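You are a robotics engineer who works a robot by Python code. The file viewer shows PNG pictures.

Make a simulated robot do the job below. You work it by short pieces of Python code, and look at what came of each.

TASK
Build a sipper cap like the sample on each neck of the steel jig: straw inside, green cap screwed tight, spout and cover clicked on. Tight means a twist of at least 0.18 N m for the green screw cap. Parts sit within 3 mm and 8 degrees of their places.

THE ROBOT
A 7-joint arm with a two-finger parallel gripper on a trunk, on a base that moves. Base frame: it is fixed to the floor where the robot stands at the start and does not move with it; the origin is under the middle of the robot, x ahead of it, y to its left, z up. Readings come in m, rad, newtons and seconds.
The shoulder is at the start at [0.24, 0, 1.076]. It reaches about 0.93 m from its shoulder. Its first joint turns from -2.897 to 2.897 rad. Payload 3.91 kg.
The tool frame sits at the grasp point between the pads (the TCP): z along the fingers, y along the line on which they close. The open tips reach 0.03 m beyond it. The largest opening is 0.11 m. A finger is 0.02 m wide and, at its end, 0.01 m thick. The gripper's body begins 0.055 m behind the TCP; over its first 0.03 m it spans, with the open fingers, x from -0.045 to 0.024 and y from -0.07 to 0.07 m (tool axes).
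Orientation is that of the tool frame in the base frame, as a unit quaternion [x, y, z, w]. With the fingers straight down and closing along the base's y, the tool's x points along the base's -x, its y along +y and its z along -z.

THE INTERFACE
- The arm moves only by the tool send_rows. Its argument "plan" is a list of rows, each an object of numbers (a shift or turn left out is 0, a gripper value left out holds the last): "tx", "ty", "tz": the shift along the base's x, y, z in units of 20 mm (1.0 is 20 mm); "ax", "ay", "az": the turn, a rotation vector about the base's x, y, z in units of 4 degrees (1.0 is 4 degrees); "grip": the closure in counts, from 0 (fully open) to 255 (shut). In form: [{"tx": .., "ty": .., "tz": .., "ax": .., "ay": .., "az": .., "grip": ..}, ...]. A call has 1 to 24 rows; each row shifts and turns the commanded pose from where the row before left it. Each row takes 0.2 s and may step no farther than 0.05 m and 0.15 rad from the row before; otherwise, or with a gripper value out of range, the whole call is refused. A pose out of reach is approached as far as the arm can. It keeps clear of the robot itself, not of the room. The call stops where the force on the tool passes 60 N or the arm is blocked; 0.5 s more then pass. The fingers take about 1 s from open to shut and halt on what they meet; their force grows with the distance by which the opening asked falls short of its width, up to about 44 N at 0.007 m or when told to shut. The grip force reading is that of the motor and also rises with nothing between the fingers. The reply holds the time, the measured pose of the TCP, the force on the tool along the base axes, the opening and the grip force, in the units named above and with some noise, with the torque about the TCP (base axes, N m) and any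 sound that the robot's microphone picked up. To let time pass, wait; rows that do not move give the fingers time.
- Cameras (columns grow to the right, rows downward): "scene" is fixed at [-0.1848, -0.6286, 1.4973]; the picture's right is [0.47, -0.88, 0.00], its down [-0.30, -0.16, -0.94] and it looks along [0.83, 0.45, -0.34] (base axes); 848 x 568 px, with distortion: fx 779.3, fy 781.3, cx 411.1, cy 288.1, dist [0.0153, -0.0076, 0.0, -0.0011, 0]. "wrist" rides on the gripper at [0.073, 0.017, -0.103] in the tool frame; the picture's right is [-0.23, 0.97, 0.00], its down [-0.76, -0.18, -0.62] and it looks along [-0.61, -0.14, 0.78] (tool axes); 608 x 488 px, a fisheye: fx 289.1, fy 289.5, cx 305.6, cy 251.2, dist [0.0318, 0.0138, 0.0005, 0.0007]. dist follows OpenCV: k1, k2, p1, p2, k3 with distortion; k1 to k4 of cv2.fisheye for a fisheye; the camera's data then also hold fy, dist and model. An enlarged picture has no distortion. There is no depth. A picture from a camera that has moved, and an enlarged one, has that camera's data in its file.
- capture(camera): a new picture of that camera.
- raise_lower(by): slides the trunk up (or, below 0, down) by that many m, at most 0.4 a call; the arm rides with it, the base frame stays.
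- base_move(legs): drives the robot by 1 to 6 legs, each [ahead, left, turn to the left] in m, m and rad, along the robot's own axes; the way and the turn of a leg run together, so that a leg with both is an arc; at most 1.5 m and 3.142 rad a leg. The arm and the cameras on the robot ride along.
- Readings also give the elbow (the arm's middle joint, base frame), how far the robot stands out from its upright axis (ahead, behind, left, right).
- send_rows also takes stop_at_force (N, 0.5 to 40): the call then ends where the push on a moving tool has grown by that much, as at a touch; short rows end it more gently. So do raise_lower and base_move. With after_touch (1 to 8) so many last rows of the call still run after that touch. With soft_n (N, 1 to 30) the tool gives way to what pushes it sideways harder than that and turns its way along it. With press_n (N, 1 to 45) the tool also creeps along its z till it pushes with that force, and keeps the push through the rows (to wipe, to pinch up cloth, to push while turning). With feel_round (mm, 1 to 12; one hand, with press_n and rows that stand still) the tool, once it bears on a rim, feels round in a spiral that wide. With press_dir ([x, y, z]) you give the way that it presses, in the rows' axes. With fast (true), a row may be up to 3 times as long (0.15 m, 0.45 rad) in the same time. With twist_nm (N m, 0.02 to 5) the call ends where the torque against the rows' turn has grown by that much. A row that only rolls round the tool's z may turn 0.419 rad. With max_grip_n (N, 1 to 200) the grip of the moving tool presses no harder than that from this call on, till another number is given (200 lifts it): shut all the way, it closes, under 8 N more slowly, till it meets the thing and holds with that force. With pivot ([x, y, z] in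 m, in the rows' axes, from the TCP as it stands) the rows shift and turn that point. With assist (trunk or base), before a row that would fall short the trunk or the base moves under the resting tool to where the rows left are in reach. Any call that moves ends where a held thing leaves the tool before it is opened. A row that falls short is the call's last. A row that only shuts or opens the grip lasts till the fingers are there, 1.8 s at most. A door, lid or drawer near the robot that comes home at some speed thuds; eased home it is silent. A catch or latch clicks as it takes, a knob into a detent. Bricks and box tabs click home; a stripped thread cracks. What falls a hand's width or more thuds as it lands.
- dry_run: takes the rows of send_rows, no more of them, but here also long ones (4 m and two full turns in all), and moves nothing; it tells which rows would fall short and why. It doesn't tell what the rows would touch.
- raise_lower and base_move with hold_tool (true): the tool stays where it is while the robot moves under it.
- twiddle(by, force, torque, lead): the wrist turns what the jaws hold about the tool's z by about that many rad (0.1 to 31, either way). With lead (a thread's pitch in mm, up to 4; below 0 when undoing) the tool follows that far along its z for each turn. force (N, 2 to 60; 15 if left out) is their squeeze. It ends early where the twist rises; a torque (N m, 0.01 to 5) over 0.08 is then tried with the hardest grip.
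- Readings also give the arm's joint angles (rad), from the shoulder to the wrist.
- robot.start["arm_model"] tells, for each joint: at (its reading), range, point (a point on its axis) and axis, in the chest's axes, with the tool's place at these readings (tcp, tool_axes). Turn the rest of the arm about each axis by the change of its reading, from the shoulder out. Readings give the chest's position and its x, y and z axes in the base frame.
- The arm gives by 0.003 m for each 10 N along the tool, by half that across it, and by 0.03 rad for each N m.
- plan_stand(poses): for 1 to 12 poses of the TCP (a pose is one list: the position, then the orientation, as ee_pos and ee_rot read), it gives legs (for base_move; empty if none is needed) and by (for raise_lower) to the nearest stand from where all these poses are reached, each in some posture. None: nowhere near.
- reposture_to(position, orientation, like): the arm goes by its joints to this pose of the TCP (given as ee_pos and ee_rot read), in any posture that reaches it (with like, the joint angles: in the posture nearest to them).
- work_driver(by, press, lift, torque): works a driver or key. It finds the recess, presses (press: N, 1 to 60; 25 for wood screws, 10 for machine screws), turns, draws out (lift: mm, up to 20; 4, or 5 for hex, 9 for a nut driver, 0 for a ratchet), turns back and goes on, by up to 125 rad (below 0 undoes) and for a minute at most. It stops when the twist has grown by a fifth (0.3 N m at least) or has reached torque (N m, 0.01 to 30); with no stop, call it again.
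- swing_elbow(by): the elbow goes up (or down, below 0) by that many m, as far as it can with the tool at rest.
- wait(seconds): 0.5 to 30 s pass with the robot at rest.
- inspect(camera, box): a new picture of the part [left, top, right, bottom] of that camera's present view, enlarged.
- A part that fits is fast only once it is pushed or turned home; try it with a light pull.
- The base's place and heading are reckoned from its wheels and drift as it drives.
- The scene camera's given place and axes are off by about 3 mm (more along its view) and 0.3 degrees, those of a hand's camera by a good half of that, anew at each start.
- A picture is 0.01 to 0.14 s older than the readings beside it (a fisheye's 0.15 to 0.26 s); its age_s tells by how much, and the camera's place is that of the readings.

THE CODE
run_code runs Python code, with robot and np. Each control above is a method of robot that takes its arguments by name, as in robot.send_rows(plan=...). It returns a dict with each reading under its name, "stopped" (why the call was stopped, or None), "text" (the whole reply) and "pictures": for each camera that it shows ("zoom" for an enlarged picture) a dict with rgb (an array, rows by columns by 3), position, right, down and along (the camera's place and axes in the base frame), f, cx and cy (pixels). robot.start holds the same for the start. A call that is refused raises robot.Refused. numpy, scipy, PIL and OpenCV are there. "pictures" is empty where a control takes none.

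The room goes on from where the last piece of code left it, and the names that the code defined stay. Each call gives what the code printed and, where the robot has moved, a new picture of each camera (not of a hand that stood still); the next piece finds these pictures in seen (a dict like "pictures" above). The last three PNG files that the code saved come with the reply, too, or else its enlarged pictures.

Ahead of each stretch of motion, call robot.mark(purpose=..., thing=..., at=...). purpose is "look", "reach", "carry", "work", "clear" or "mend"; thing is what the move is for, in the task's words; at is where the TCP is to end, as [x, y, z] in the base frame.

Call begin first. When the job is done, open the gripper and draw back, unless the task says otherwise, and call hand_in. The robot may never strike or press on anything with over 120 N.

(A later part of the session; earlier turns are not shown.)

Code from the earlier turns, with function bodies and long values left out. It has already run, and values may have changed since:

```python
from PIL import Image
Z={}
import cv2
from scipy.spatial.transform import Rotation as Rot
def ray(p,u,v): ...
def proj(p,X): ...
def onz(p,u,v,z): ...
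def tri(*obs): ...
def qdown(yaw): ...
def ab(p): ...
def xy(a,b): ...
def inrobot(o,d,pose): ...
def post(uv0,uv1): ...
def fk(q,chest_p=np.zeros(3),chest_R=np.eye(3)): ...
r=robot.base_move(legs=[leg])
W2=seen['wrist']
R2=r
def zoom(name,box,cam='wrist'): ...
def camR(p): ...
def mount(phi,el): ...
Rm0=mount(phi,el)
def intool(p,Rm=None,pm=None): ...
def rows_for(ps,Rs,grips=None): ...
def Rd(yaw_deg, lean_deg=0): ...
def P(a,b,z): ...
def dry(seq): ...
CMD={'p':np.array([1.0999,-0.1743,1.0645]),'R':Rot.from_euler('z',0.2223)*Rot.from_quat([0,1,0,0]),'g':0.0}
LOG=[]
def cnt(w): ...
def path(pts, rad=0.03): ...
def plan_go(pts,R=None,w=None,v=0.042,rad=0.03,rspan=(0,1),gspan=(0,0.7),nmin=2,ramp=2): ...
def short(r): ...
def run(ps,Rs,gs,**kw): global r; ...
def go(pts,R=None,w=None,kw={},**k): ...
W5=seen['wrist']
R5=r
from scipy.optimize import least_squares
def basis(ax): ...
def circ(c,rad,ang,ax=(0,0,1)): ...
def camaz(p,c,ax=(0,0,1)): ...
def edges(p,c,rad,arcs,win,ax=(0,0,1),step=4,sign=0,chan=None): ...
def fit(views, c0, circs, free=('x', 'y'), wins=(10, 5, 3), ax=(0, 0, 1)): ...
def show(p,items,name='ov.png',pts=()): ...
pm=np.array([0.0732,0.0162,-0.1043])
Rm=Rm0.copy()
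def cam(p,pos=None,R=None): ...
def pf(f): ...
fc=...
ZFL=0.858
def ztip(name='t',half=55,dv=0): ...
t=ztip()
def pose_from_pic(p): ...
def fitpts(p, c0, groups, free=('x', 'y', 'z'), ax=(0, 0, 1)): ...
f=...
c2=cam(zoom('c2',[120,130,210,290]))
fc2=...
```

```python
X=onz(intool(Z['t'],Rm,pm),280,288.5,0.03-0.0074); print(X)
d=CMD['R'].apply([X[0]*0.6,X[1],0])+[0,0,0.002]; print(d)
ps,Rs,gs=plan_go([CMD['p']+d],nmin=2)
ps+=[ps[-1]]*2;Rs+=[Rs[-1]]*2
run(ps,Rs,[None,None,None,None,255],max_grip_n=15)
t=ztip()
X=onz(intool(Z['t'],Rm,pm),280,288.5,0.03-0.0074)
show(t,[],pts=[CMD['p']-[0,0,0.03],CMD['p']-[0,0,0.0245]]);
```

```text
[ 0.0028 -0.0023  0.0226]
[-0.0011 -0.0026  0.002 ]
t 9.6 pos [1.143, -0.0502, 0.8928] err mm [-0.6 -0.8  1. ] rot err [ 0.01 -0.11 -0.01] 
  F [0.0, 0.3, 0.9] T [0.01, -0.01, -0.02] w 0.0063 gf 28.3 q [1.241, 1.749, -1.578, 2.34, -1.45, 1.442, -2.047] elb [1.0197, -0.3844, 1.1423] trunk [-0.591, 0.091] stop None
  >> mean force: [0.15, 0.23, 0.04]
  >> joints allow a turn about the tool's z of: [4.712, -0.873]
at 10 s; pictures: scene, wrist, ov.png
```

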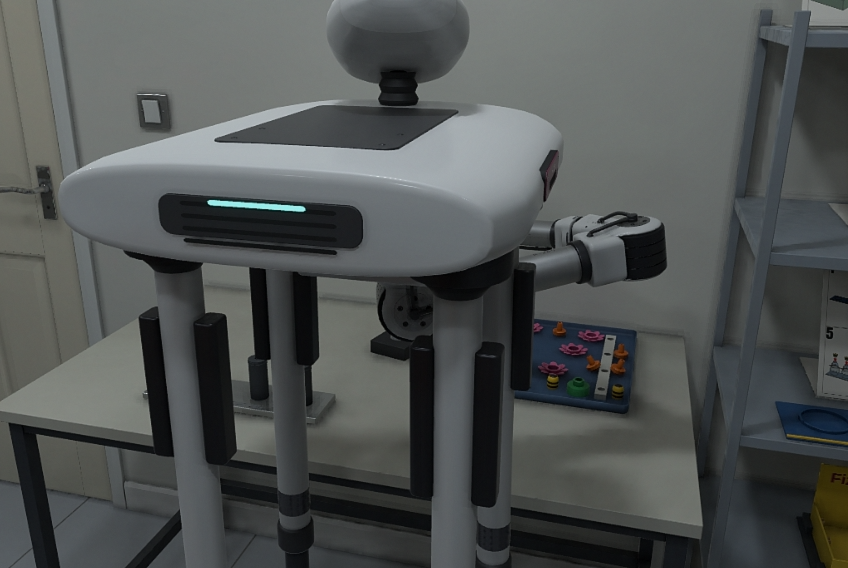

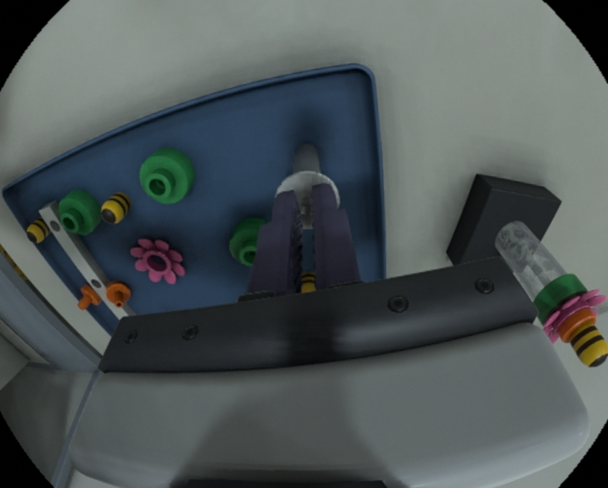

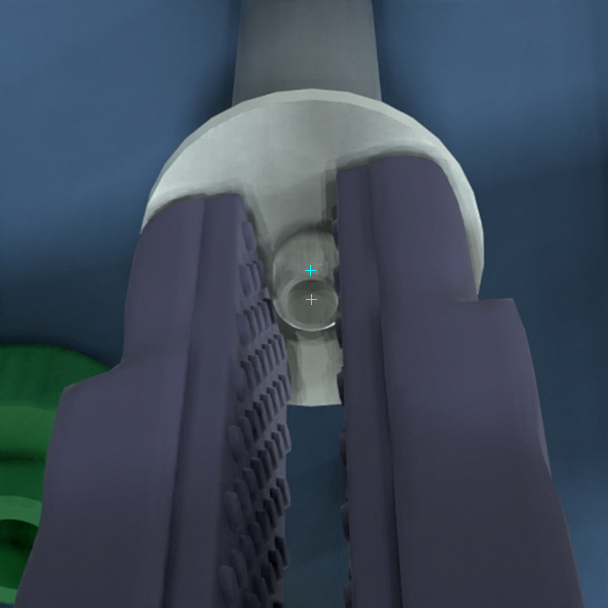

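```python
ZFL=0.8608
N={1:np.array([0.819,0.430]),2:np.array([0.838,0.342]),3:np.array([0.857,0.254]),4:np.array([0.876,0.166])}
robot.mark(purpose='carry',thing='straw',at=[0.819,0.430,0.908])
p=CMD['p']
go([[p[0],p[1],1.003],[*N[1],0.998]],rad=0.025,v=0.04)
t=cam(zoom('t',[256,105,356,205])); show(t,[],'ov.png');
```

```text
t 14.0 pos [0.8162, 0.4296, 0.9985] err mm [-2.8 -0.4  0.5] rot err [-0.22 -0.14 -0.01] 
  F [-0.2, -0.2, -0.4] T [0.03, -0.02, 0.04] w 0.0063 gf 28.5 q [-0.483, 1.89, -1.545, 1.614, -1.25, 1.587, -1.035] elb [1.0387, 0.1444, 1.1869] trunk [-0.591, 0.091] stop None
  >> joints allow a turn about the tool's z of: [4.014, -1.92]
at 14 s; pictures: scene, wrist, ov.png
```

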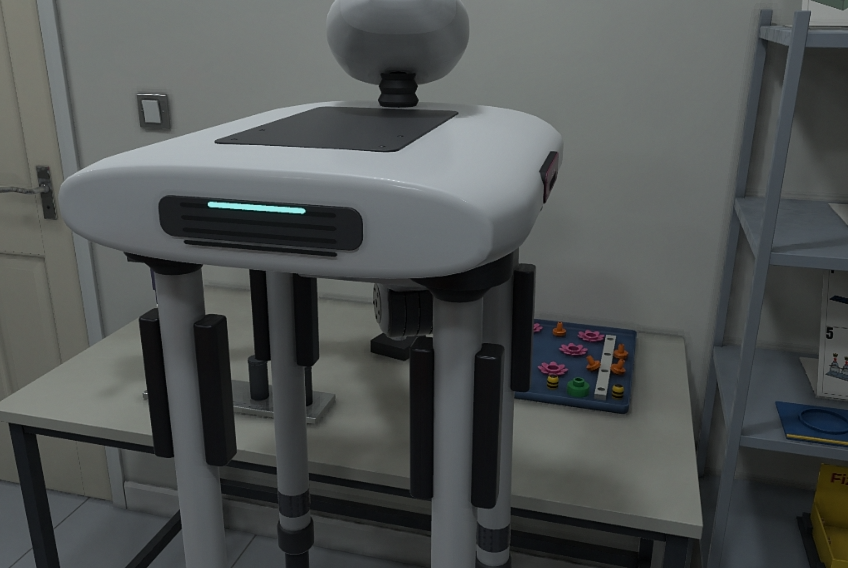

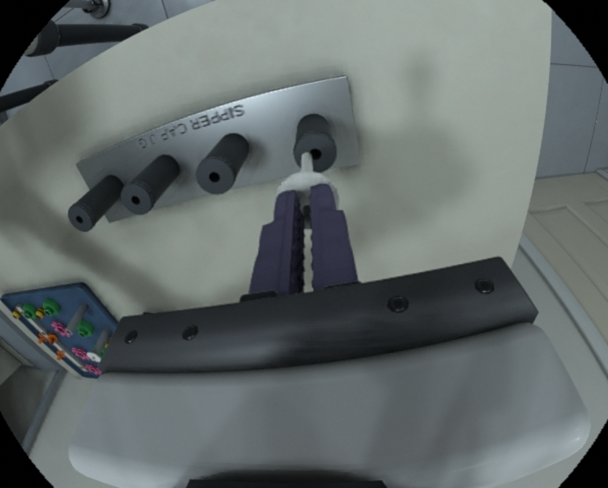

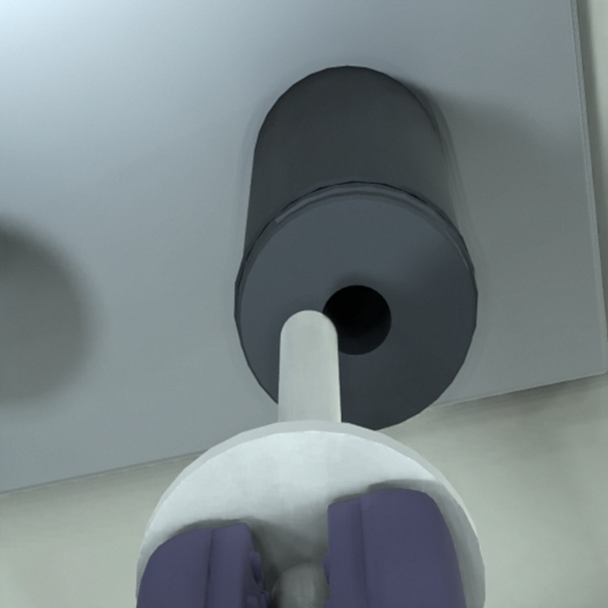

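```python
ZN=0.875
tn=cam(zoom('n',[60,125,260,240]))
f1=fit(t,onz(t,357,320,ZN),[[0.005,0,[(-40,200)]]],free=('x','y','r0'));pf(f1)
f1b=fit(t,onz(t,357,320,ZN),[[0.005,0,[(-170,10)]]],free=('x','y','r0'));pf(f1b)
Wn=cam(seen['wrist'])
fs=[]
for uv in [(213.5,177),(135.5,200),(80,219)]:
    f=fit(tn,onz(Wn,*uv,ZN),[[0.005,0,[(0,360)]]],free=('x','y','r0'),wins=(6,3,2));pf(f);fs.append(f)
cs=[f1['c']]+[f['c'] for f in fs]; print([np.linalg.norm(cs[i+1]-cs[i]) for i in range(3)])
show(tn,fs,'ov2.png')
tt=intool(Z['t'],Rm,pm)
ff=fit(tt,[0.001,0,0.032],[[0.01665,0.002,[(-75,75)]]],free=('x','y','z'),wins=(15,8,3)); pf(ff)
for L in (0.05,0.06,0.07):
    ft=fitpts(tt,[0,0,0.032+L],[[0.0036,0,[(280,336),(284,322),(294,313),(308,310),(322,313),(333,322),(338,336)]]],free=('x','y','r0')); pf(ft)
show(tt,[ff,ft],'ov.png');
```

```text
c [0.8241 0.4371 0.875 ] r [5.13] h [0.0] ax [0. 0. 1.] med 0.011 53
c [0.8241 0.4371 0.875 ] r [5.12] h [0.0] ax [0. 0. 1.] med 0.001 45
c [0.8421 0.3495 0.875 ] r [4.98] h [0.0] ax [0. 0. 1.] med 0.002 90
c [0.8601 0.2624 0.875 ] r [4.93] h [0.0] ax [0. 0. 1.] med 0.007 90
c [0.878  0.1758 0.875 ] r [4.9] h [0.0] ax [0. 0. 1.] med 0.005 90
[np.float64(0.08945688147916413), np.float64(0.08891018882397692), np.float64(0.08845304675931047)]
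c [0.0011 0.0001 0.0303] r [16.65] h [2.0] ax [0. 0. 1.] med 0.045 34
c [0.0069 0.0017 0.082 ] r [3.55] h [0.0] ax [0. 0. 1.] med 0.065 7
c [0.0034 0.0009 0.092 ] r [3.74] h [0.0] ax [0. 0. 1.] med 0.069 7
c [-0.0002  0.0001  0.102 ] r [3.93] h [0.0] ax [0. 0. 1.] med 0.072 7
at 14 s; pictures: ov2.png, ov.png
```

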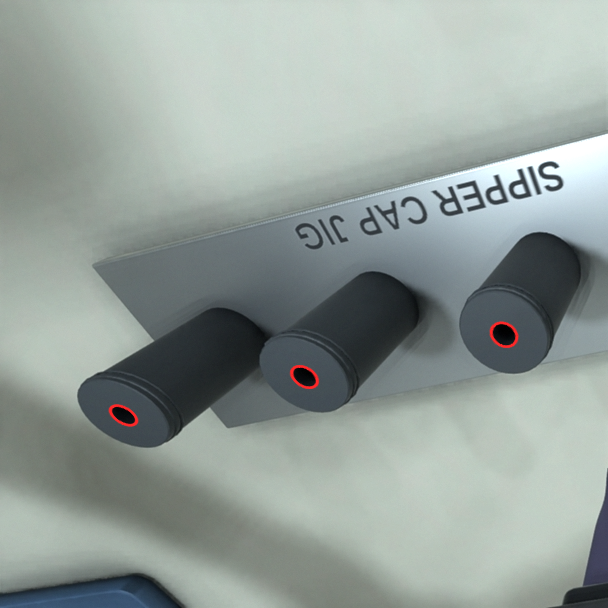

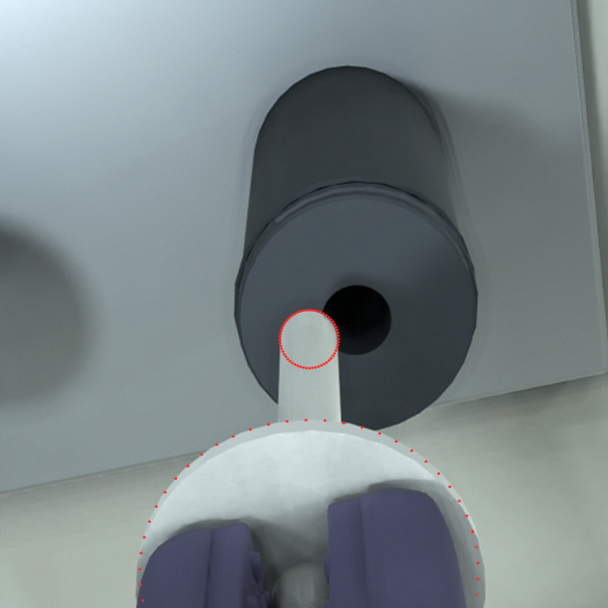

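```python
s=zoom('s',[115,235,215,335],'scene')
print(proj(s,[[0.8162-0.005,0.4296+0.005,0.9985-0.0986],[0.8162-0.005,0.4296+0.005,0.9985-0.032]]))
```

```text
[[453.5293 577.368 ]
 [432.4065 392.1825]]
at 14 s; pictures: 056_zoom.png
```

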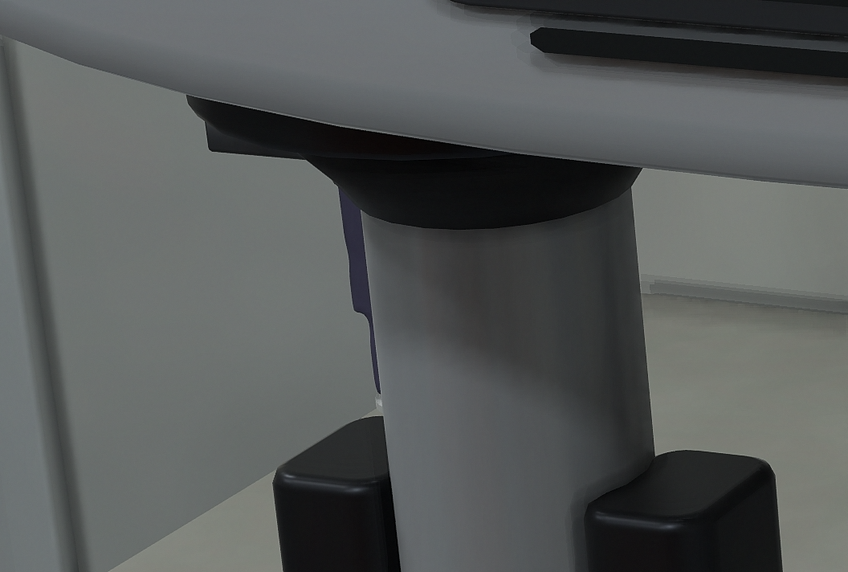

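```python
ZN=0.8745
tip=np.array([0.001,0.0004,0.0986])
f1=fit(t,onz(t,357,320,ZN),[[0.00512,0,[(-170,170)]]],free=('x','y'));pf(f1)
tgt=f1['c']+[0,0,0.006]-CMD['R'].apply(tip); print(tgt)
go([tgt],v=0.012)
t=cam(zoom('t',[272,122,342,192]))
pred=CMD['p']+CMD['R'].apply(tip)
f1=fit(t,f1['c'],[[0.00512,0,[(-110,110)]]],free=('x','y'),wins=(20,8,3));pf(f1); print((f1['c']-pred)*1000)
show(t,[f1,dict(c=pred,cs=[[0.00385,0]],ax=np.array([0,0,1.]))]);
```

```text
c [0.8243 0.4371 0.8745] r [5.12] h [0.0] ax [0. 0. 1.] med 0.029 78
[0.8253 0.437  0.9791]
t 14.9 pos [0.8232, 0.4353, 0.9807] err mm [-2.1 -1.7  1.6] rot err [-0.1  -0.13 -0.01] 
  F [0.0, 0.1, 0.1] T [-0.01, 0.0, 0.01] w 0.0063 gf 28.7 q [-0.485, 1.862, -1.571, 1.6, -1.279, 1.564, -1.054] elb [1.0397, 0.1474, 1.1771] trunk [-0.591, 0.091] stop None
  >> joints allow a turn about the tool's z of: [4.189, -1.92]
c [0.8256 0.4359 0.8745] r [5.12] h [0.0] ax [0. 0. 1.] med 0.093 29
[ 1.3123 -1.2209 -6.    ]
at 15 s; pictures: scene, wrist, ov.png
```

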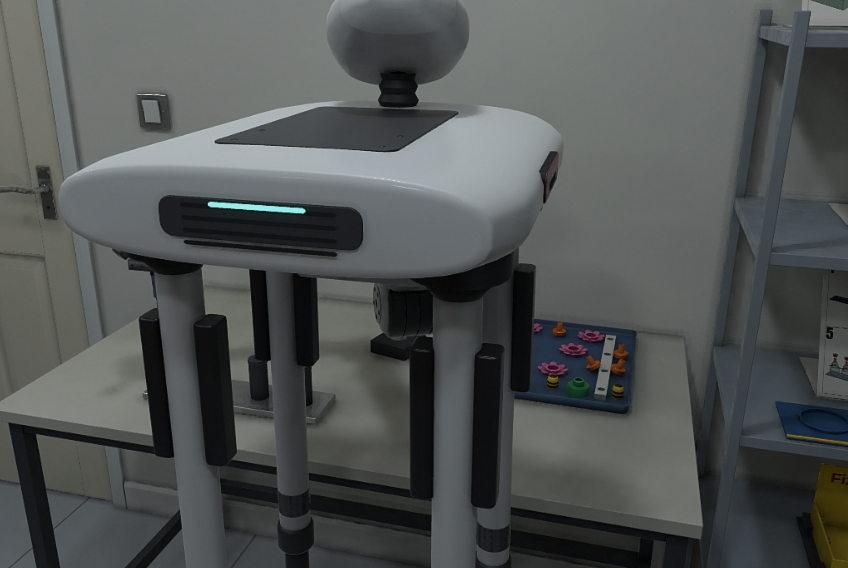

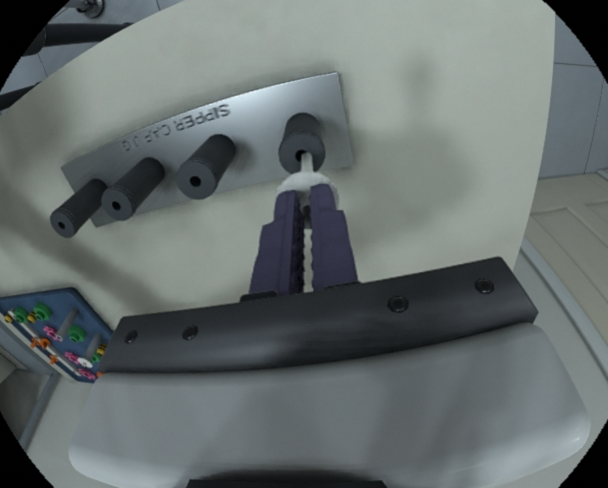

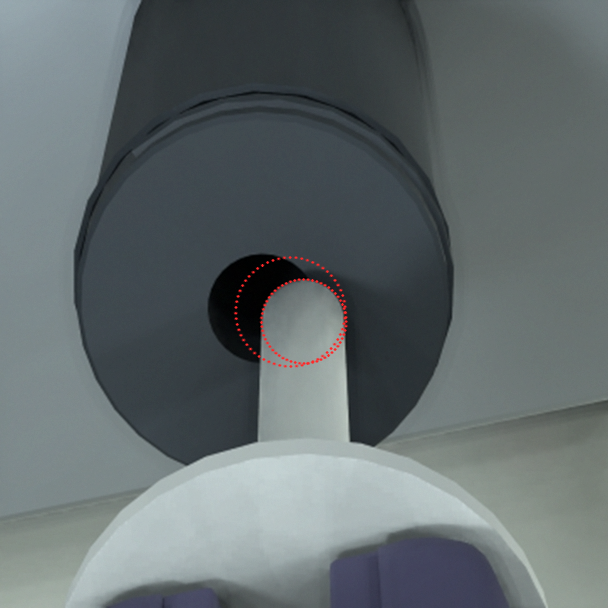

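```python
import time
told=t
print('age',Z['t']['age_s'],Z['t']['position'],Z['n']['position'],Z['n']['age_s'],Z['n']['right'],Z['t']['right'])
time.sleep(1.0)
t=cam(zoom('t',[272,122,342,192]))
print(Z['t']['position'],Z['t']['age_s'])
f1=fit(t,onz(t,263,309,ZN),[[0.00512,0,[(-40,120)]]],free=('x','y'),wins=(12,6,3));pf(f1); print((f1['c']-pred)*1000)
f1o=fit(told,onz(t,263,309,ZN),[[0.00512,0,[(-40,120)]]],free=('x','y'),wins=(12,6,3));pf(f1o)
show(t,[f1,dict(c=pred,cs=[[0.00385,0]],ax=np.array([0,0,1.]))]);
s2=zoom('s2',[115,235,215,335],'scene'); Image.fromarray(s2['rgb']).save('s2.png')
tn2=cam(zoom('n2',[40,125,260,250]));Wn=cam(seen['wrist'])
for uv in [(196,181),(117,205),(61,226)]:
    f=fit(tn2,onz(Wn,*uv,ZN),[[0.005,0,[(0,360)]]],free=('x','y','r0'),wins=(6,3,2));pf(f)
```

```text
age 0.245 [0.7496 0.4386 1.0835] [0.7418 0.4301 1.103 ] 0.231 [ 0.0072  1.     -0.0038] [ 0.0078  1.     -0.0018]
[0.7496 0.4386 1.0835] 0.245
c [0.8253 0.4333 0.8745] r [5.12] h [0.0] ax [0. 0. 1.] med 0.001 40
[ 0.986  -3.8144 -6.    ]
c [0.8253 0.4333 0.8745] r [5.12] h [0.0] ax [0. 0. 1.] med 0.001 40
c [0.8432 0.3459 0.8745] r [4.95] h [0.0] ax [0. 0. 1.] med 0.004 90
c [0.8612 0.2589 0.8745] r [4.9] h [0.0] ax [0. 0. 1.] med 0.004 90
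c [0.8792 0.172  0.8745] r [4.91] h [0.0] ax [0. 0. 1.] med 0.007 90
at 15 s; pictures: ov.png, s2.png
```

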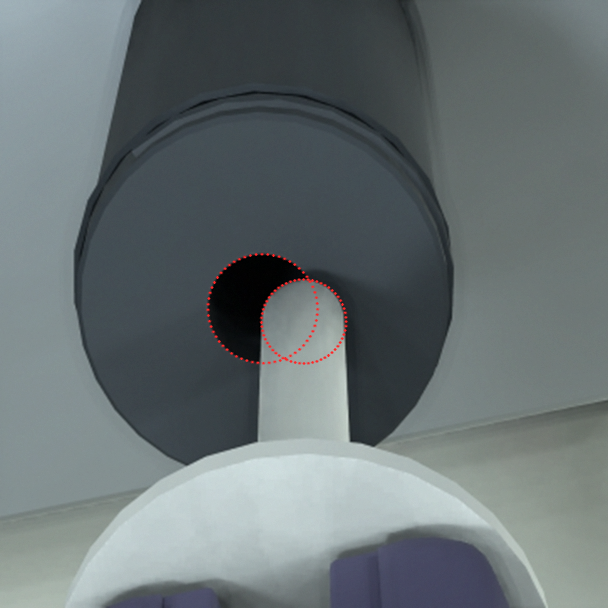

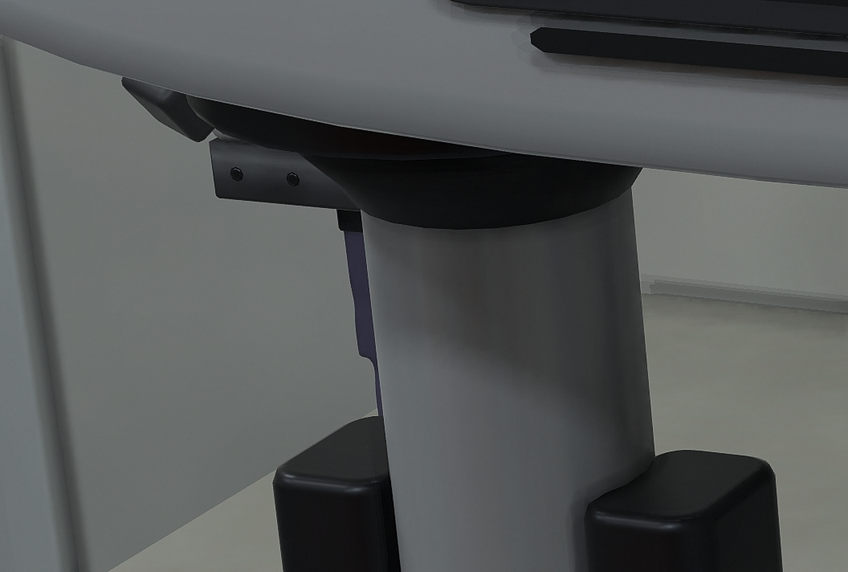

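```python
for L in LOG[-5:]:
    print(L['t'],L['ee_pos'],L['ee_rot'],L['chest position'],L['chest axes'],L['robot x, y, heading'], fk(L['joint angles'],np.array(L['chest position']),np.array(L['chest axes']).T)[0])
X0=np.array([0.806,0.452,0.9985+0.003])
for d in ([0.0063,0.007,-0.0189],[0.0053,0.0107,-0.0189]):
    print(proj(s,[X0+d])-proj(s,[X0]))
g1=cv2.cvtColor(s['rgb'],cv2.COLOR_RGB2GRAY).astype(np.float32); g2=cv2.cvtColor(s2['rgb'],cv2.COLOR_RGB2GRAY).astype(np.float32)
def match(g1,g2,box,dv=44,du=5,w=12):
    x0,y0,x1,y1=box; T_=g1[y0:y1,x0:x1]; S_=g2[y0+dv-w:y1+dv+w,x0+du-w:x1+du+w]
    T_=cv2.resize(T_,None,fx=4,fy=4,interpolation=cv2.INTER_CUBIC);S_=cv2.resize(S_,None,fx=4,fy=4,interpolation=cv2.INTER_CUBIC)
    m=cv2.matchTemplate(S_,T_,cv2.TM_CCOEFF_NORMED); _,mx,_,loc=cv2.minMaxLoc(m); return loc[0]/4-w+du,loc[1]/4-w+dv,mx
print(match(g1,g2,(338,290,366,326))); print(match(g1,g2,(195,138,240,165)))
print(match(g1,g2,(262,420,380,520),0,0))
```

```text
6.5 [1.1436, -0.0485, 0.9286] [-0.111, 0.994, 0.0, 0.001] [0.7048, -0.126, 1.0761] [[0.975, 0.2223, 0.0], [-0.2223, 0.975, 0.0], [0.0, 0.0, 1.0]] [0.5717, -0.1587, 0.22] [ 1.1439 -0.0476  0.9291]
7.6 [1.1436, -0.0456, 0.8906] [-0.111, 0.994, 0.0, 0.001] [0.7047, -0.126, 1.0762] [[0.975, 0.2223, 0.0002], [-0.2223, 0.975, 0.0], [-0.0002, -0.0001, 1.0]] [0.5717, -0.1587, 0.22] [ 1.144  -0.0467  0.8915]
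9.6 [1.143, -0.0502, 0.8928] [-0.111, 0.994, 0.0, 0.001] [0.7048, -0.126, 1.0761] [[0.975, 0.2223, 0.0], [-0.2223, 0.975, 0.0], [0.0, 0.0, 1.0]] [0.5717, -0.1587, 0.22] [ 1.1438 -0.0497  0.8927]
14.0 [0.8162, 0.4296, 0.9985] [-0.111, 0.994, -0.002, 0.001] [0.7049, -0.1249, 1.0743] [[0.975, 0.2223, 0.0], [-0.2223, 0.975, -0.0001], [0.0, 0.0001, 1.0]] [0.5717, -0.1587, 0.22] [0.8172 0.4298 0.9981]
14.9 [0.8232, 0.4353, 0.9807] [-0.111, 0.994, -0.001, 0.001] [0.7049, -0.125, 1.0743] [[0.975, 0.2223, 0.0], [-0.2223, 0.975, 0.0], [0.0, 0.0, 1.0]] [0.5717, -0.1587, 0.22] [0.8243 0.4375 0.9796]
[[ 4.9881 44.5788]]
[[-5.4329 43.6662]]
(5.25, 44.5, 0.9955340623855591)
(7.25, 46.5, 0.9969950914382935)
(0.0, -0.25, 0.9992623925209045)
at 15 s; pictures: none, as the robot has not moved
```

```python
def go(pts,R=None,w=None,kw={},rest=2,**k):
    ps,Rs,gs=plan_go(pts,R,w,**k)
    ps=ps+[ps[-1]]*rest; Rs=Rs+[Rs[-1]]*rest
    if gs is not None: gs=gs+[None]*rest
    return run(ps,Rs,gs,**kw)
N={1:np.array([0.8252,0.4334]),2:np.array([0.8434,0.3453]),3:np.array([0.8616,0.2571]),4:np.array([0.8798,0.169])}
p=CMD['p']+[0.0008,-0.0037,-0.002]
go([p,p+[0,0,-0.010]],v=0.004,rad=0.002,kw=dict(stop_at_force=2.5))
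t=cam(zoom('t',[272,122,342,192]))
```

```text
t 16.1 pos [0.8248, 0.4333, 0.9784] err mm [0. 0. 0.] rot err [0. 0. 0.] 
  F [-1.0, 0.4, 0.2] T [0.0, -0.04, 0.0] w 0.0063 gf 28.5 q [-0.478, 1.862, -1.571, 1.613, -1.281, 1.56, -1.051] elb [1.0437, 0.1493, 1.1799] trunk [-0.589, 0.093] stop stopped in row 4: the force on the tool changed by as much as was asked; the commanded pose now lies on the row's line, as far along as the tool got
  >> joints allow a turn about the tool's z of: [4.189, -1.92]
  >> stopped in row 4: the force on the tool changed by as much as was asked; the commanded pose now lies on the row's line, as far along as the tool got
at 16 s; pictures: scene, wrist, 064_zoom.png
```

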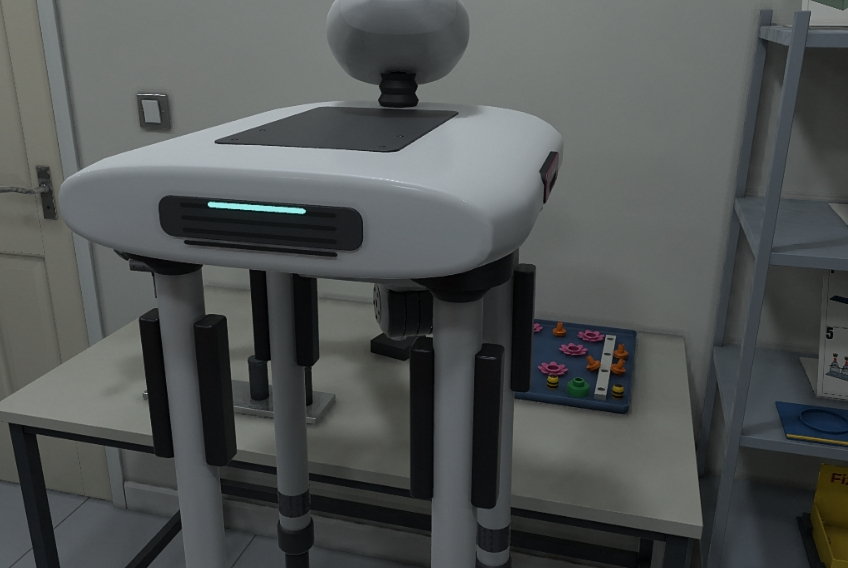

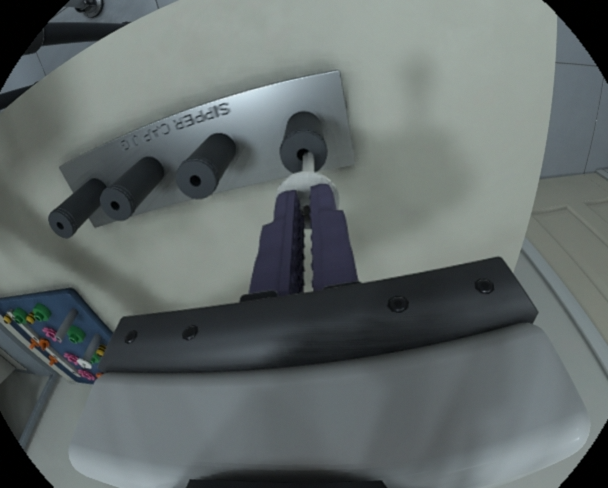

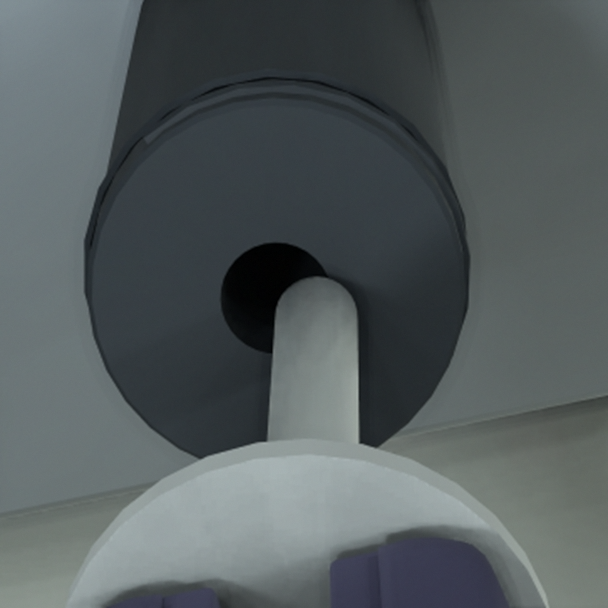

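```python
def run(ps,Rs,gs,**kw):
    global r
    rows=rows_for(ps,Rs,gs)
    for i in range(0,len(rows),24):
        r=robot.send_rows(plan=rows[i:i+24],**kw); LOG.append(r)
        if r['stopped']:
            m=np.array(r['ee_pos']); Q=Rot.from_quat(r['ee_rot']); best=None
            for j in range(i,min(i+24,len(rows))):
                rv=(Rs[j+1]*Rs[j].inv()).as_rotvec()
                for x in np.linspace(0,1,41):
                    pp=ps[j]+(ps[j+1]-ps[j])*x; RR=Rot.from_rotvec(rv*x)*Rs[j]
                    e=np.linalg.norm(pp-m)+0.2*(RR*Q.inv()).magnitude()
                    if best is None or e<best[0]: best=(e,pp,RR)
            CMD['p']=np.array(best[1]); CMD['R']=best[2]; short(r); return r
    CMD['p']=np.array(ps[-1]); CMD['R']=Rs[-1]; short(r); return r
CMD['R']=Rd(0); CMD['p']=np.array([0.8259,0.4343,0.9777])
tt=intool(Z['t'],Rm,pm)
zt_=0.1040
h=fit(tt,onz(tt,276,298,zt_),[[0.00512,0,[(-40,120)]]],free=('x','y','r0'),wins=(12,6,3));pf(h)
e=fit(tt,onz(tt,317,318,zt_),[[0.004,0,[(-85,85)]]],free=('x','y','r0'),wins=(6,3));pf(e)
nk=fit(tt,h['c'],[[0.0171,0,[(95,130),(230,265)]]],free=('r0',),wins=(10,6,3));pf(nk)
d=CMD['R'].apply(h['c']-e['c'])+[0,0.0008,0]; print(d)
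robot.mark(purpose='mend',thing='straw',at=[0.824,0.431,0.982])
p=CMD['p']+[0,0,0.004]
go([p,p+d],v=0.004,rad=0.002)
t=cam(zoom('t',[272,122,342,192]))
```

```text
c [ 0.0016 -0.0021  0.104 ] r [5.28] h [0.0] ax [0. 0. 1.] med 0.015 31
c [-0.0008  0.0012  0.104 ] r [3.84] h [0.0] ax [0. 0. 1.] med 0.002 43
c [ 0.0016 -0.0021  0.104 ] r [17.39] h [0.0] ax [0. 0. 1.] med 0.039 17
[-0.0017 -0.0029  0.    ]
t 17.0 pos [0.8232, 0.4304, 0.9823] err mm [-1.  -1.   0.6] rot err [-0.1  -0.13 -0.01] 
  F [-0.2, -0.5, 0.9] T [-0.01, 0.0, 0.01] w 0.0063 gf 28.5 q [-0.469, 1.869, -1.562, 1.628, -1.274, 1.564, -1.042] elb [1.0462, 0.1416, 1.1804] trunk [-0.589, 0.093] stop None
  >> mean force: [-0.16, -0.01, -0.02]
  >> joints allow a turn about the tool's z of: [4.189, -1.92]
at 17 s; pictures: scene, wrist, 067_zoom.png
```

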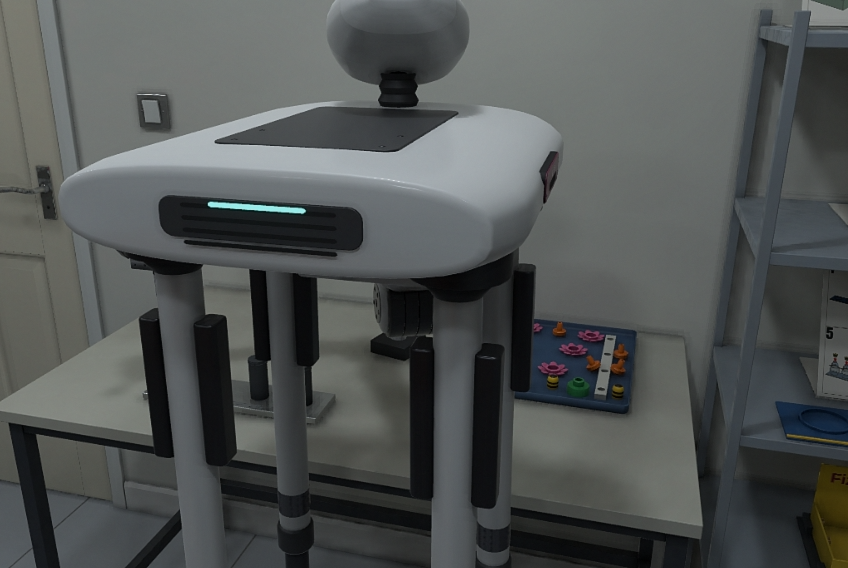

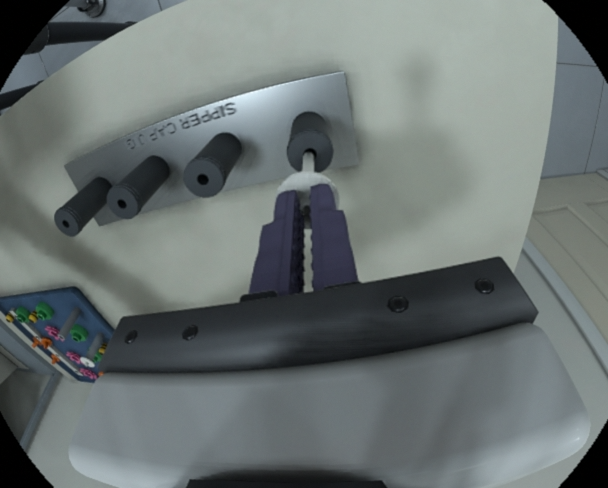

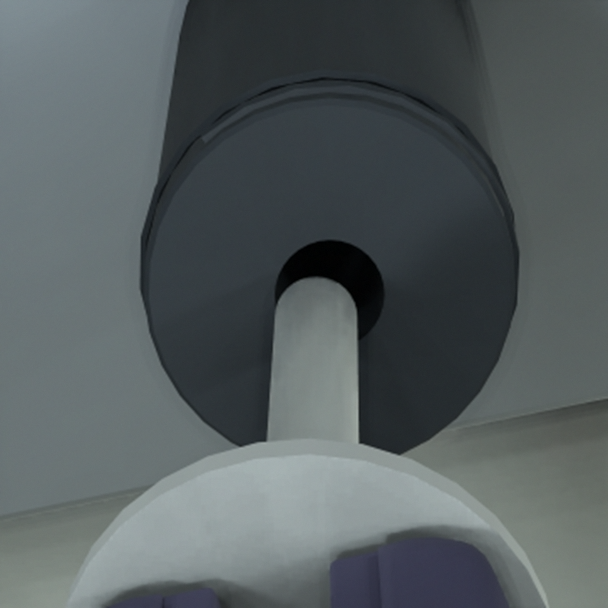

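```python
tn3=cam(zoom('n3',[40,125,260,250]));Wn=cam(seen['wrist'])
Rr=Rot.from_rotvec(np.radians([-0.1,-0.13,0]))*CMD['R']
tn3=cam(Z['n3'],R=Rr); t=cam(Z['t'],R=Rr)
f1=fit(t,onz(t,330,294,ZN),[[0.0052,0,[(-110,90)]]],free=('x','y','r0'),wins=(8,4,3));pf(f1); cs=[f1['c']]
for uv in [(203,180),(123,203),(66,224)]:
    f=fit(tn3,onz(Wn,*uv,ZN),[[0.005,0,[(0,360)]]],free=('x','y','r0'),wins=(6,3,2));pf(f); cs.append(f['c'])
print([round(float(np.linalg.norm(cs[i+1]-cs[i])*1000),2) for i in range(3)], Z['t']['right'],Z['t']['along'],Z['t']['position'],t['position'])
p=CMD['p']+[-0.0006,0.0012,0]
robot.mark(purpose='carry',thing='straw',at=[0.8236,0.4326,0.908])
go([p,p+[0,0,-0.011]],v=0.003,rad=0.001,kw=dict(stop_at_force=2.5))
t=cam(zoom('t',[272,122,342,192]))
```

```text
c [0.824  0.4338 0.8745] r [5.15] h [0.0] ax [0. 0. 1.] med 0.003 50
c [0.8422 0.3459 0.8745] r [4.99] h [0.0] ax [0. 0. 1.] med 0.002 90
c [0.8605 0.258  0.8745] r [4.97] h [0.0] ax [0. 0. 1.] med 0.008 90
c [0.8787 0.1701 0.8745] r [4.96] h [0.0] ax [0. 0. 1.] med 0.005 90
[89.81, 89.73, 89.77] [ 0.008  1.    -0.001] [ 0.6254 -0.0058 -0.7803] [0.7496 0.4311 1.0867] [0.749  0.4312 1.0858]
t 18.8 pos [0.8228, 0.4317, 0.9714] err mm [-0.8 -0.9  0.7] rot err [-0.1  -0.13 -0.01] 
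  F [0.7, -0.1, 0.3] T [0.02, 0.02, -0.02] w 0.0063 gf 29.1 q [-0.475, 1.855, -1.578, 1.628, -1.288, 1.55, -1.04] elb [1.044, 0.1448, 1.174] trunk [-0.589, 0.093] stop None
  >> mean force: [-0.03, -0.4, -0.06]
  >> joints allow a turn about the tool's z of: [4.189, -1.92]
at 19 s; pictures: scene, wrist, 069_zoom.png, 071_zoom.png
```

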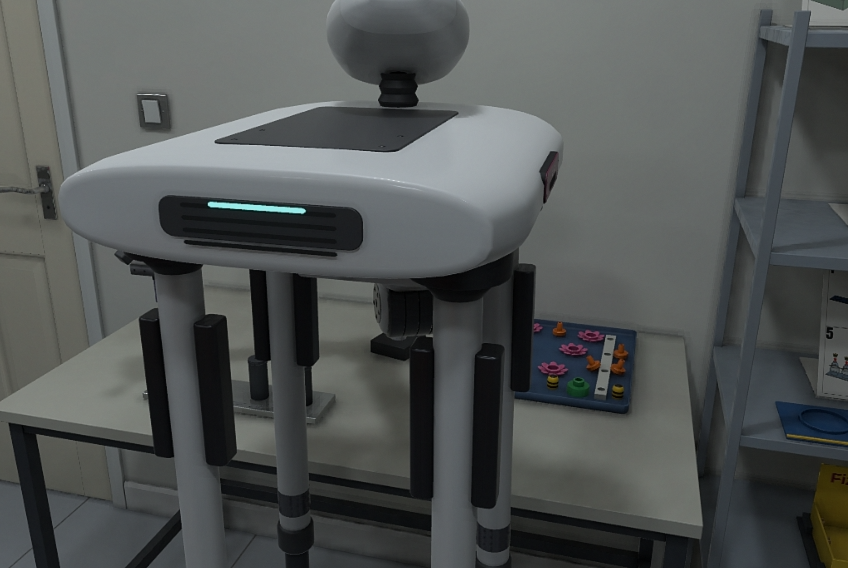

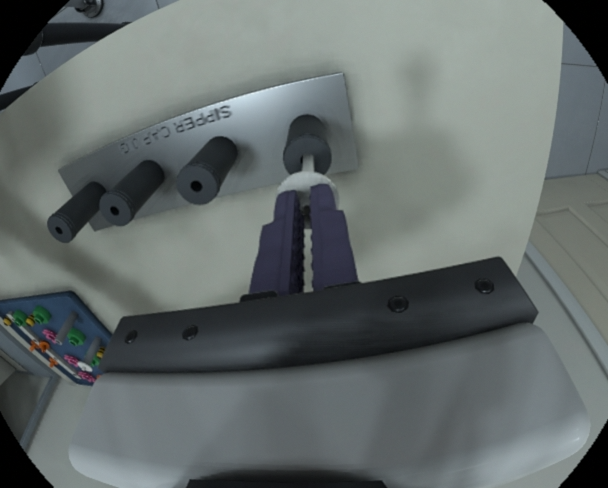

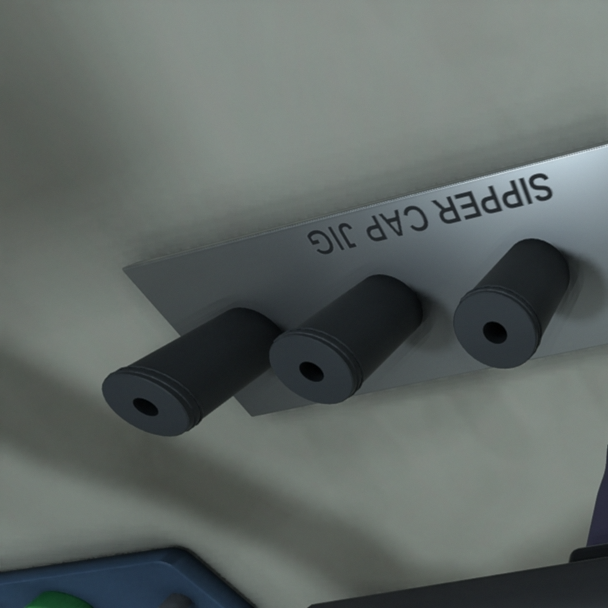

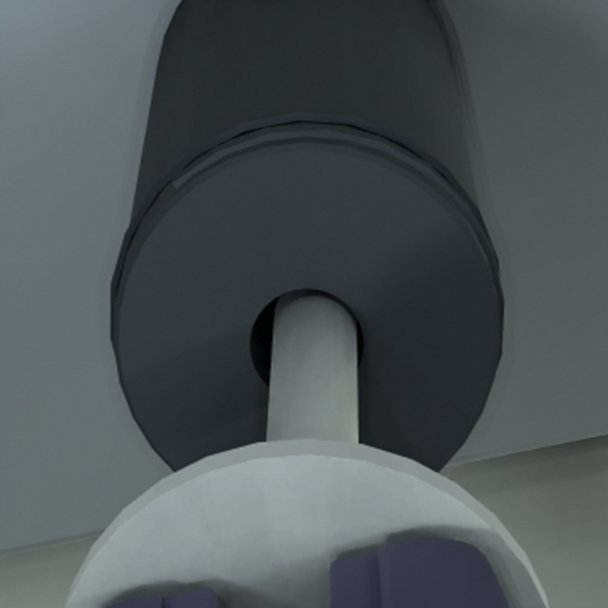

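```python
ZN=0.874
N={1:np.array([0.8242,0.4338]),2:np.array([0.8424,0.3457]),3:np.array([0.8608,0.2576]),4:np.array([0.879,0.1694])}
go([[0.8238,0.4331,0.9088]],v=0.016,rest=1)
def grip(w=None,c=None,**kw):
    return run([CMD['p']]*2,[CMD['R']]*2,[None,cnt(w) if c is None else c],**kw)
if abs(r['wrist_force'][2])<3:
    robot.mark(purpose='clear',thing='straw',at=[0.8238,0.4331,0.95])
    grip(0.02)
t=ztip()
```

```text
t 20.3 pos [0.8223, 0.4327, 0.909] err mm [-1.5 -0.4  0.2] rot err [-0.1  -0.13 -0.01] 
  F [-0.2, 0.2, -1.0] T [-0.03, 0.0, 0.04] w 0.0063 gf 28.2 q [-0.482, 1.778, -1.662, 1.662, -1.372, 1.468, -1.018] elb [1.0468, 0.15, 1.1427] trunk [-0.589, 0.093] stop None
  >> joints allow a turn about the tool's z of: [4.189, -1.92]
t 21.1 pos [0.8222, 0.4327, 0.909] err mm [-1.6 -0.4  0.2] rot err [-0.1  -0.13 -0.01] 
  F [-0.4, -0.1, -0.1] T [0.03, 0.01, 0.02] w 0.0203 gf 0.0 q [-0.48, 1.778, -1.66, 1.662, -1.372, 1.468, -1.018] elb [1.0468, 0.15, 1.1427] trunk [-0.589, 0.093] stop None
  >> mean force: [-0.05, 0.17, 0.06]
  >> joints allow a turn about the tool's z of: [4.189, -1.92]
at 21 s; pictures: scene, wrist, 075_zoom.png
```

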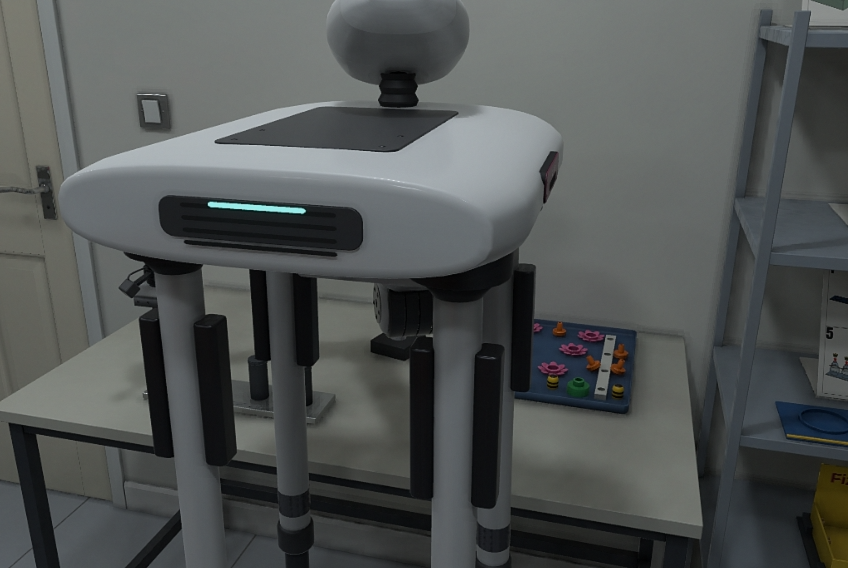

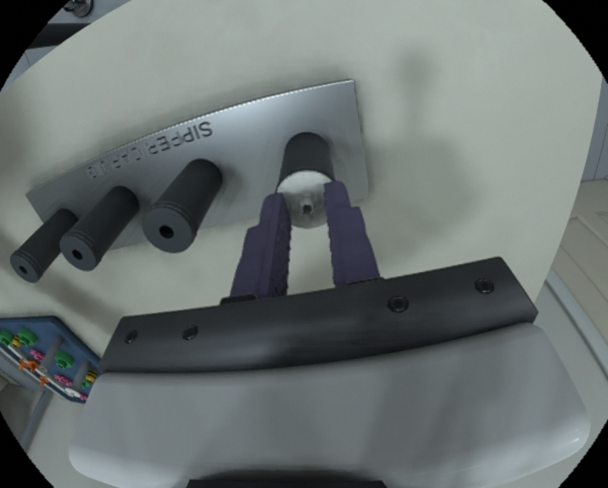

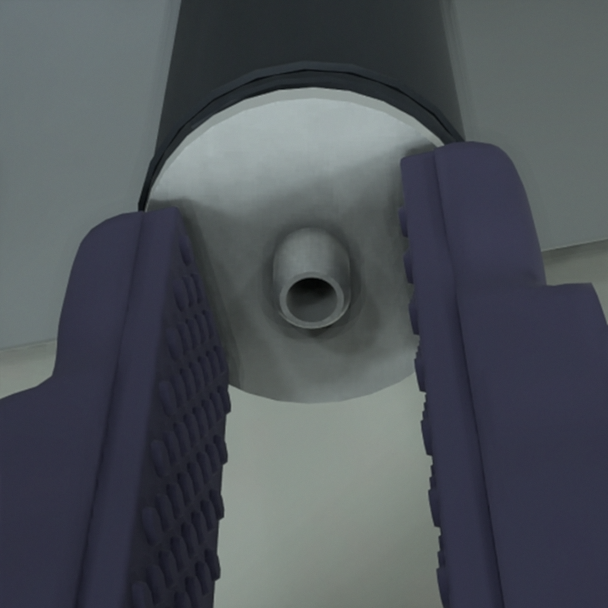

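```python
f=fit(t,onz(t,310,252,ZN+0.002),[[0.0169,0,[(160,205)]],[0.0169,-0.002,[(-55,45)]],[0.00245,0.0076,[(0,360)]]],free=('x','y','r0','r1','r2','h2'),wins=(6,4,3));pf(f)
a3=cam(Z['a3'],pos=[1.0999,-0.1743,1.0645],R=Rd(0))
print('sample',onz(a3,183,298,0.805),ab(onz(a3,183,298,0.805)), tri((a3,458,492),(Z['sample'],413,95)))
ST={i:np.array([1.1436,-0.0494])+(i-1)*np.array([0.0835,0.016]) for i in (1,2,3,4)}
def fit_straw(t,guess):
    f=fit(t,guess,[[0.00245,0.0075,[(0,360)]]],free=('x','y'),wins=(14,8,4))
    return f
def reach_straw(i):
    tg=np.r_[ST[i],ZFL+0.0315]
    robot.mark(purpose='reach',thing='straw',at=[float(x) for x in tg])
    p=CMD['p']
    go([[p[0],p[1],0.95],P(0.31,0.55,0.955),tg+[0,0,0.05],tg],rad=[0.03,0.12,0.035],v=0.045,ramp=3)
    t=ztip(); return t
t=reach_straw(2)
```

```text
c [0.8241 0.4332 0.876 ] r [15.99, 17.25, 2.47] h [0.0, -2.0, 7.99] ax [0. 0. 1.] med 0.011 125
sample [1.206  0.1446 0.805 ] [0.4985 0.5983 0.805 ] (array([1.2102, 0.1545, 0.9387]), [2.69, 2.69])
t 25.4 pos [1.2262, -0.0343, 0.8934] err mm [-0.9 -0.9  1.1] rot err [-0.1  -0.13 -0.01] 
  F [0.0, 0.1, 0.0] T [0.01, 0.0, -0.02] w 0.0203 gf 0.0 q [1.093, 1.585, -1.515, 2.063, -1.536, 1.614, -2.168] elb [1.0612, -0.3551, 1.0819] trunk [-0.589, 0.093] stop None
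  >> mean force: [0.4, 0.29, -0.25]
  >> joints allow a turn about the tool's z of: [5.236, -0.698]
at 25 s; pictures: scene, wrist, 078_zoom.png
```

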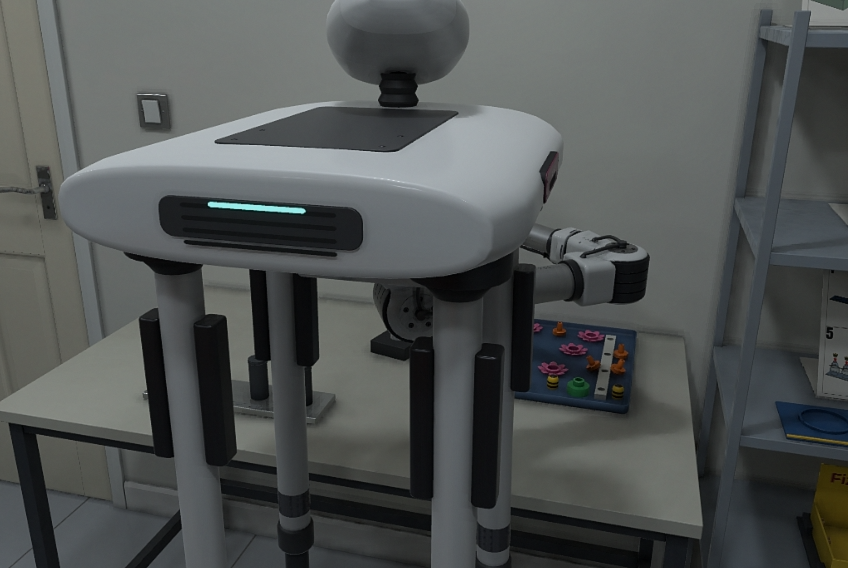

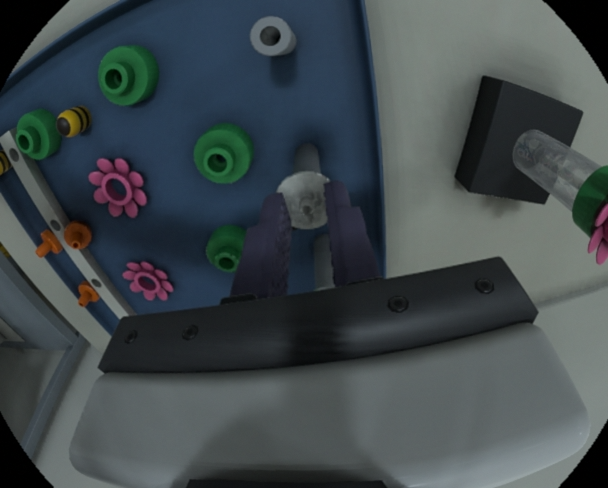

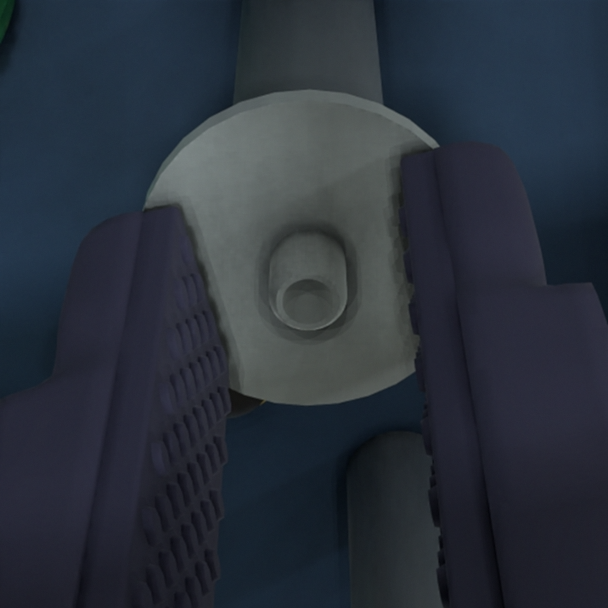

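```python
LT=0.1038
def carry_straw(n):
    robot.mark(purpose='carry',thing='straw',at=[float(N[n][0]),float(N[n][1]),0.909])
    p=CMD['p']; tg=np.r_[N[n],ZN+LT+0.007]
    go([[p[0],p[1],1.005],P(0.31,0.56,1.005),np.r_[N[n],1.005],tg],rad=[0.025,0.12,0.019],v=0.045,ramp=3)
    t=cam(zoom('t',[272,122,342,192])); tt=intool(Z['t'],Rm,pm); zh=CMD['p'][2]-ZN
    e=fit(tt,[0,0,LT],[[0.0039,0,[(-85,85)]]],free=('x','y'),wins=(25,12,5,3),)
    h=fit(tt,[0,0,zh],[[0.0172,0,[(95,130),(230,265)]],[0.00515,0,[(-70,70)]]],free=('x','y'),wins=(25,12,5,3))
    pf(e);pf(h); show(tt,[e,h]); d=CMD['R'].apply(h['c']-e['c']); d[2]=0; print('shift',d*1000); return d,e,h
grip(c=255)
print(r['gripper_width'])
if 0.004<r['gripper_width']<0.009: d,e,h=carry_straw(2)
```

```text
t 27.3 pos [1.2262, -0.0343, 0.8934] err mm [-0.9 -0.9  1.1] rot err [-0.1  -0.13 -0.01] 
  F [0.7, 0.1, -0.2] T [0.02, -0.04, 0.0] w 0.0066 gf 15.1 q [1.093, 1.585, -1.515, 2.063, -1.536, 1.614, -2.168] elb [1.0612, -0.3551, 1.0819] trunk [-0.589, 0.093] stop None
  >> mean force: [0.18, 0.04, 0.0]
  >> joints allow a turn about the tool's z of: [5.236, -0.698]
0.0066
t 31.4 pos [0.8395, 0.3448, 0.9853] err mm [-2.9 -0.9  0.5] rot err [ 0.1   0.13 -0.01] 
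  F [0.0, -0.5, -0.2] T [-0.02, 0.0, 0.04] w 0.0067 gf 15.5 q [-0.248, 1.878, -1.473, 1.944, -1.248, 1.546, -0.935] elb [1.0906, 0.0819, 1.1877] trunk [-0.589, 0.093] stop None
  >> mean force: [0.09, -0.23, 0.02]
  >> joints allow a turn about the tool's z of: [4.014, -2.094]
c [-0.0021  0.0002  0.1038] r [3.9] h [0.0] ax [0. 0. 1.] med 0.023 43
c [-0.0017 -0.0011  0.1108] r [17.2, 5.15] h [0.0, 0.0] ax [0. 0. 1.] med 0.02 47
shift [-0.1035 -1.298   0.    ]
at 31 s; pictures: scene, wrist, ov.png
```

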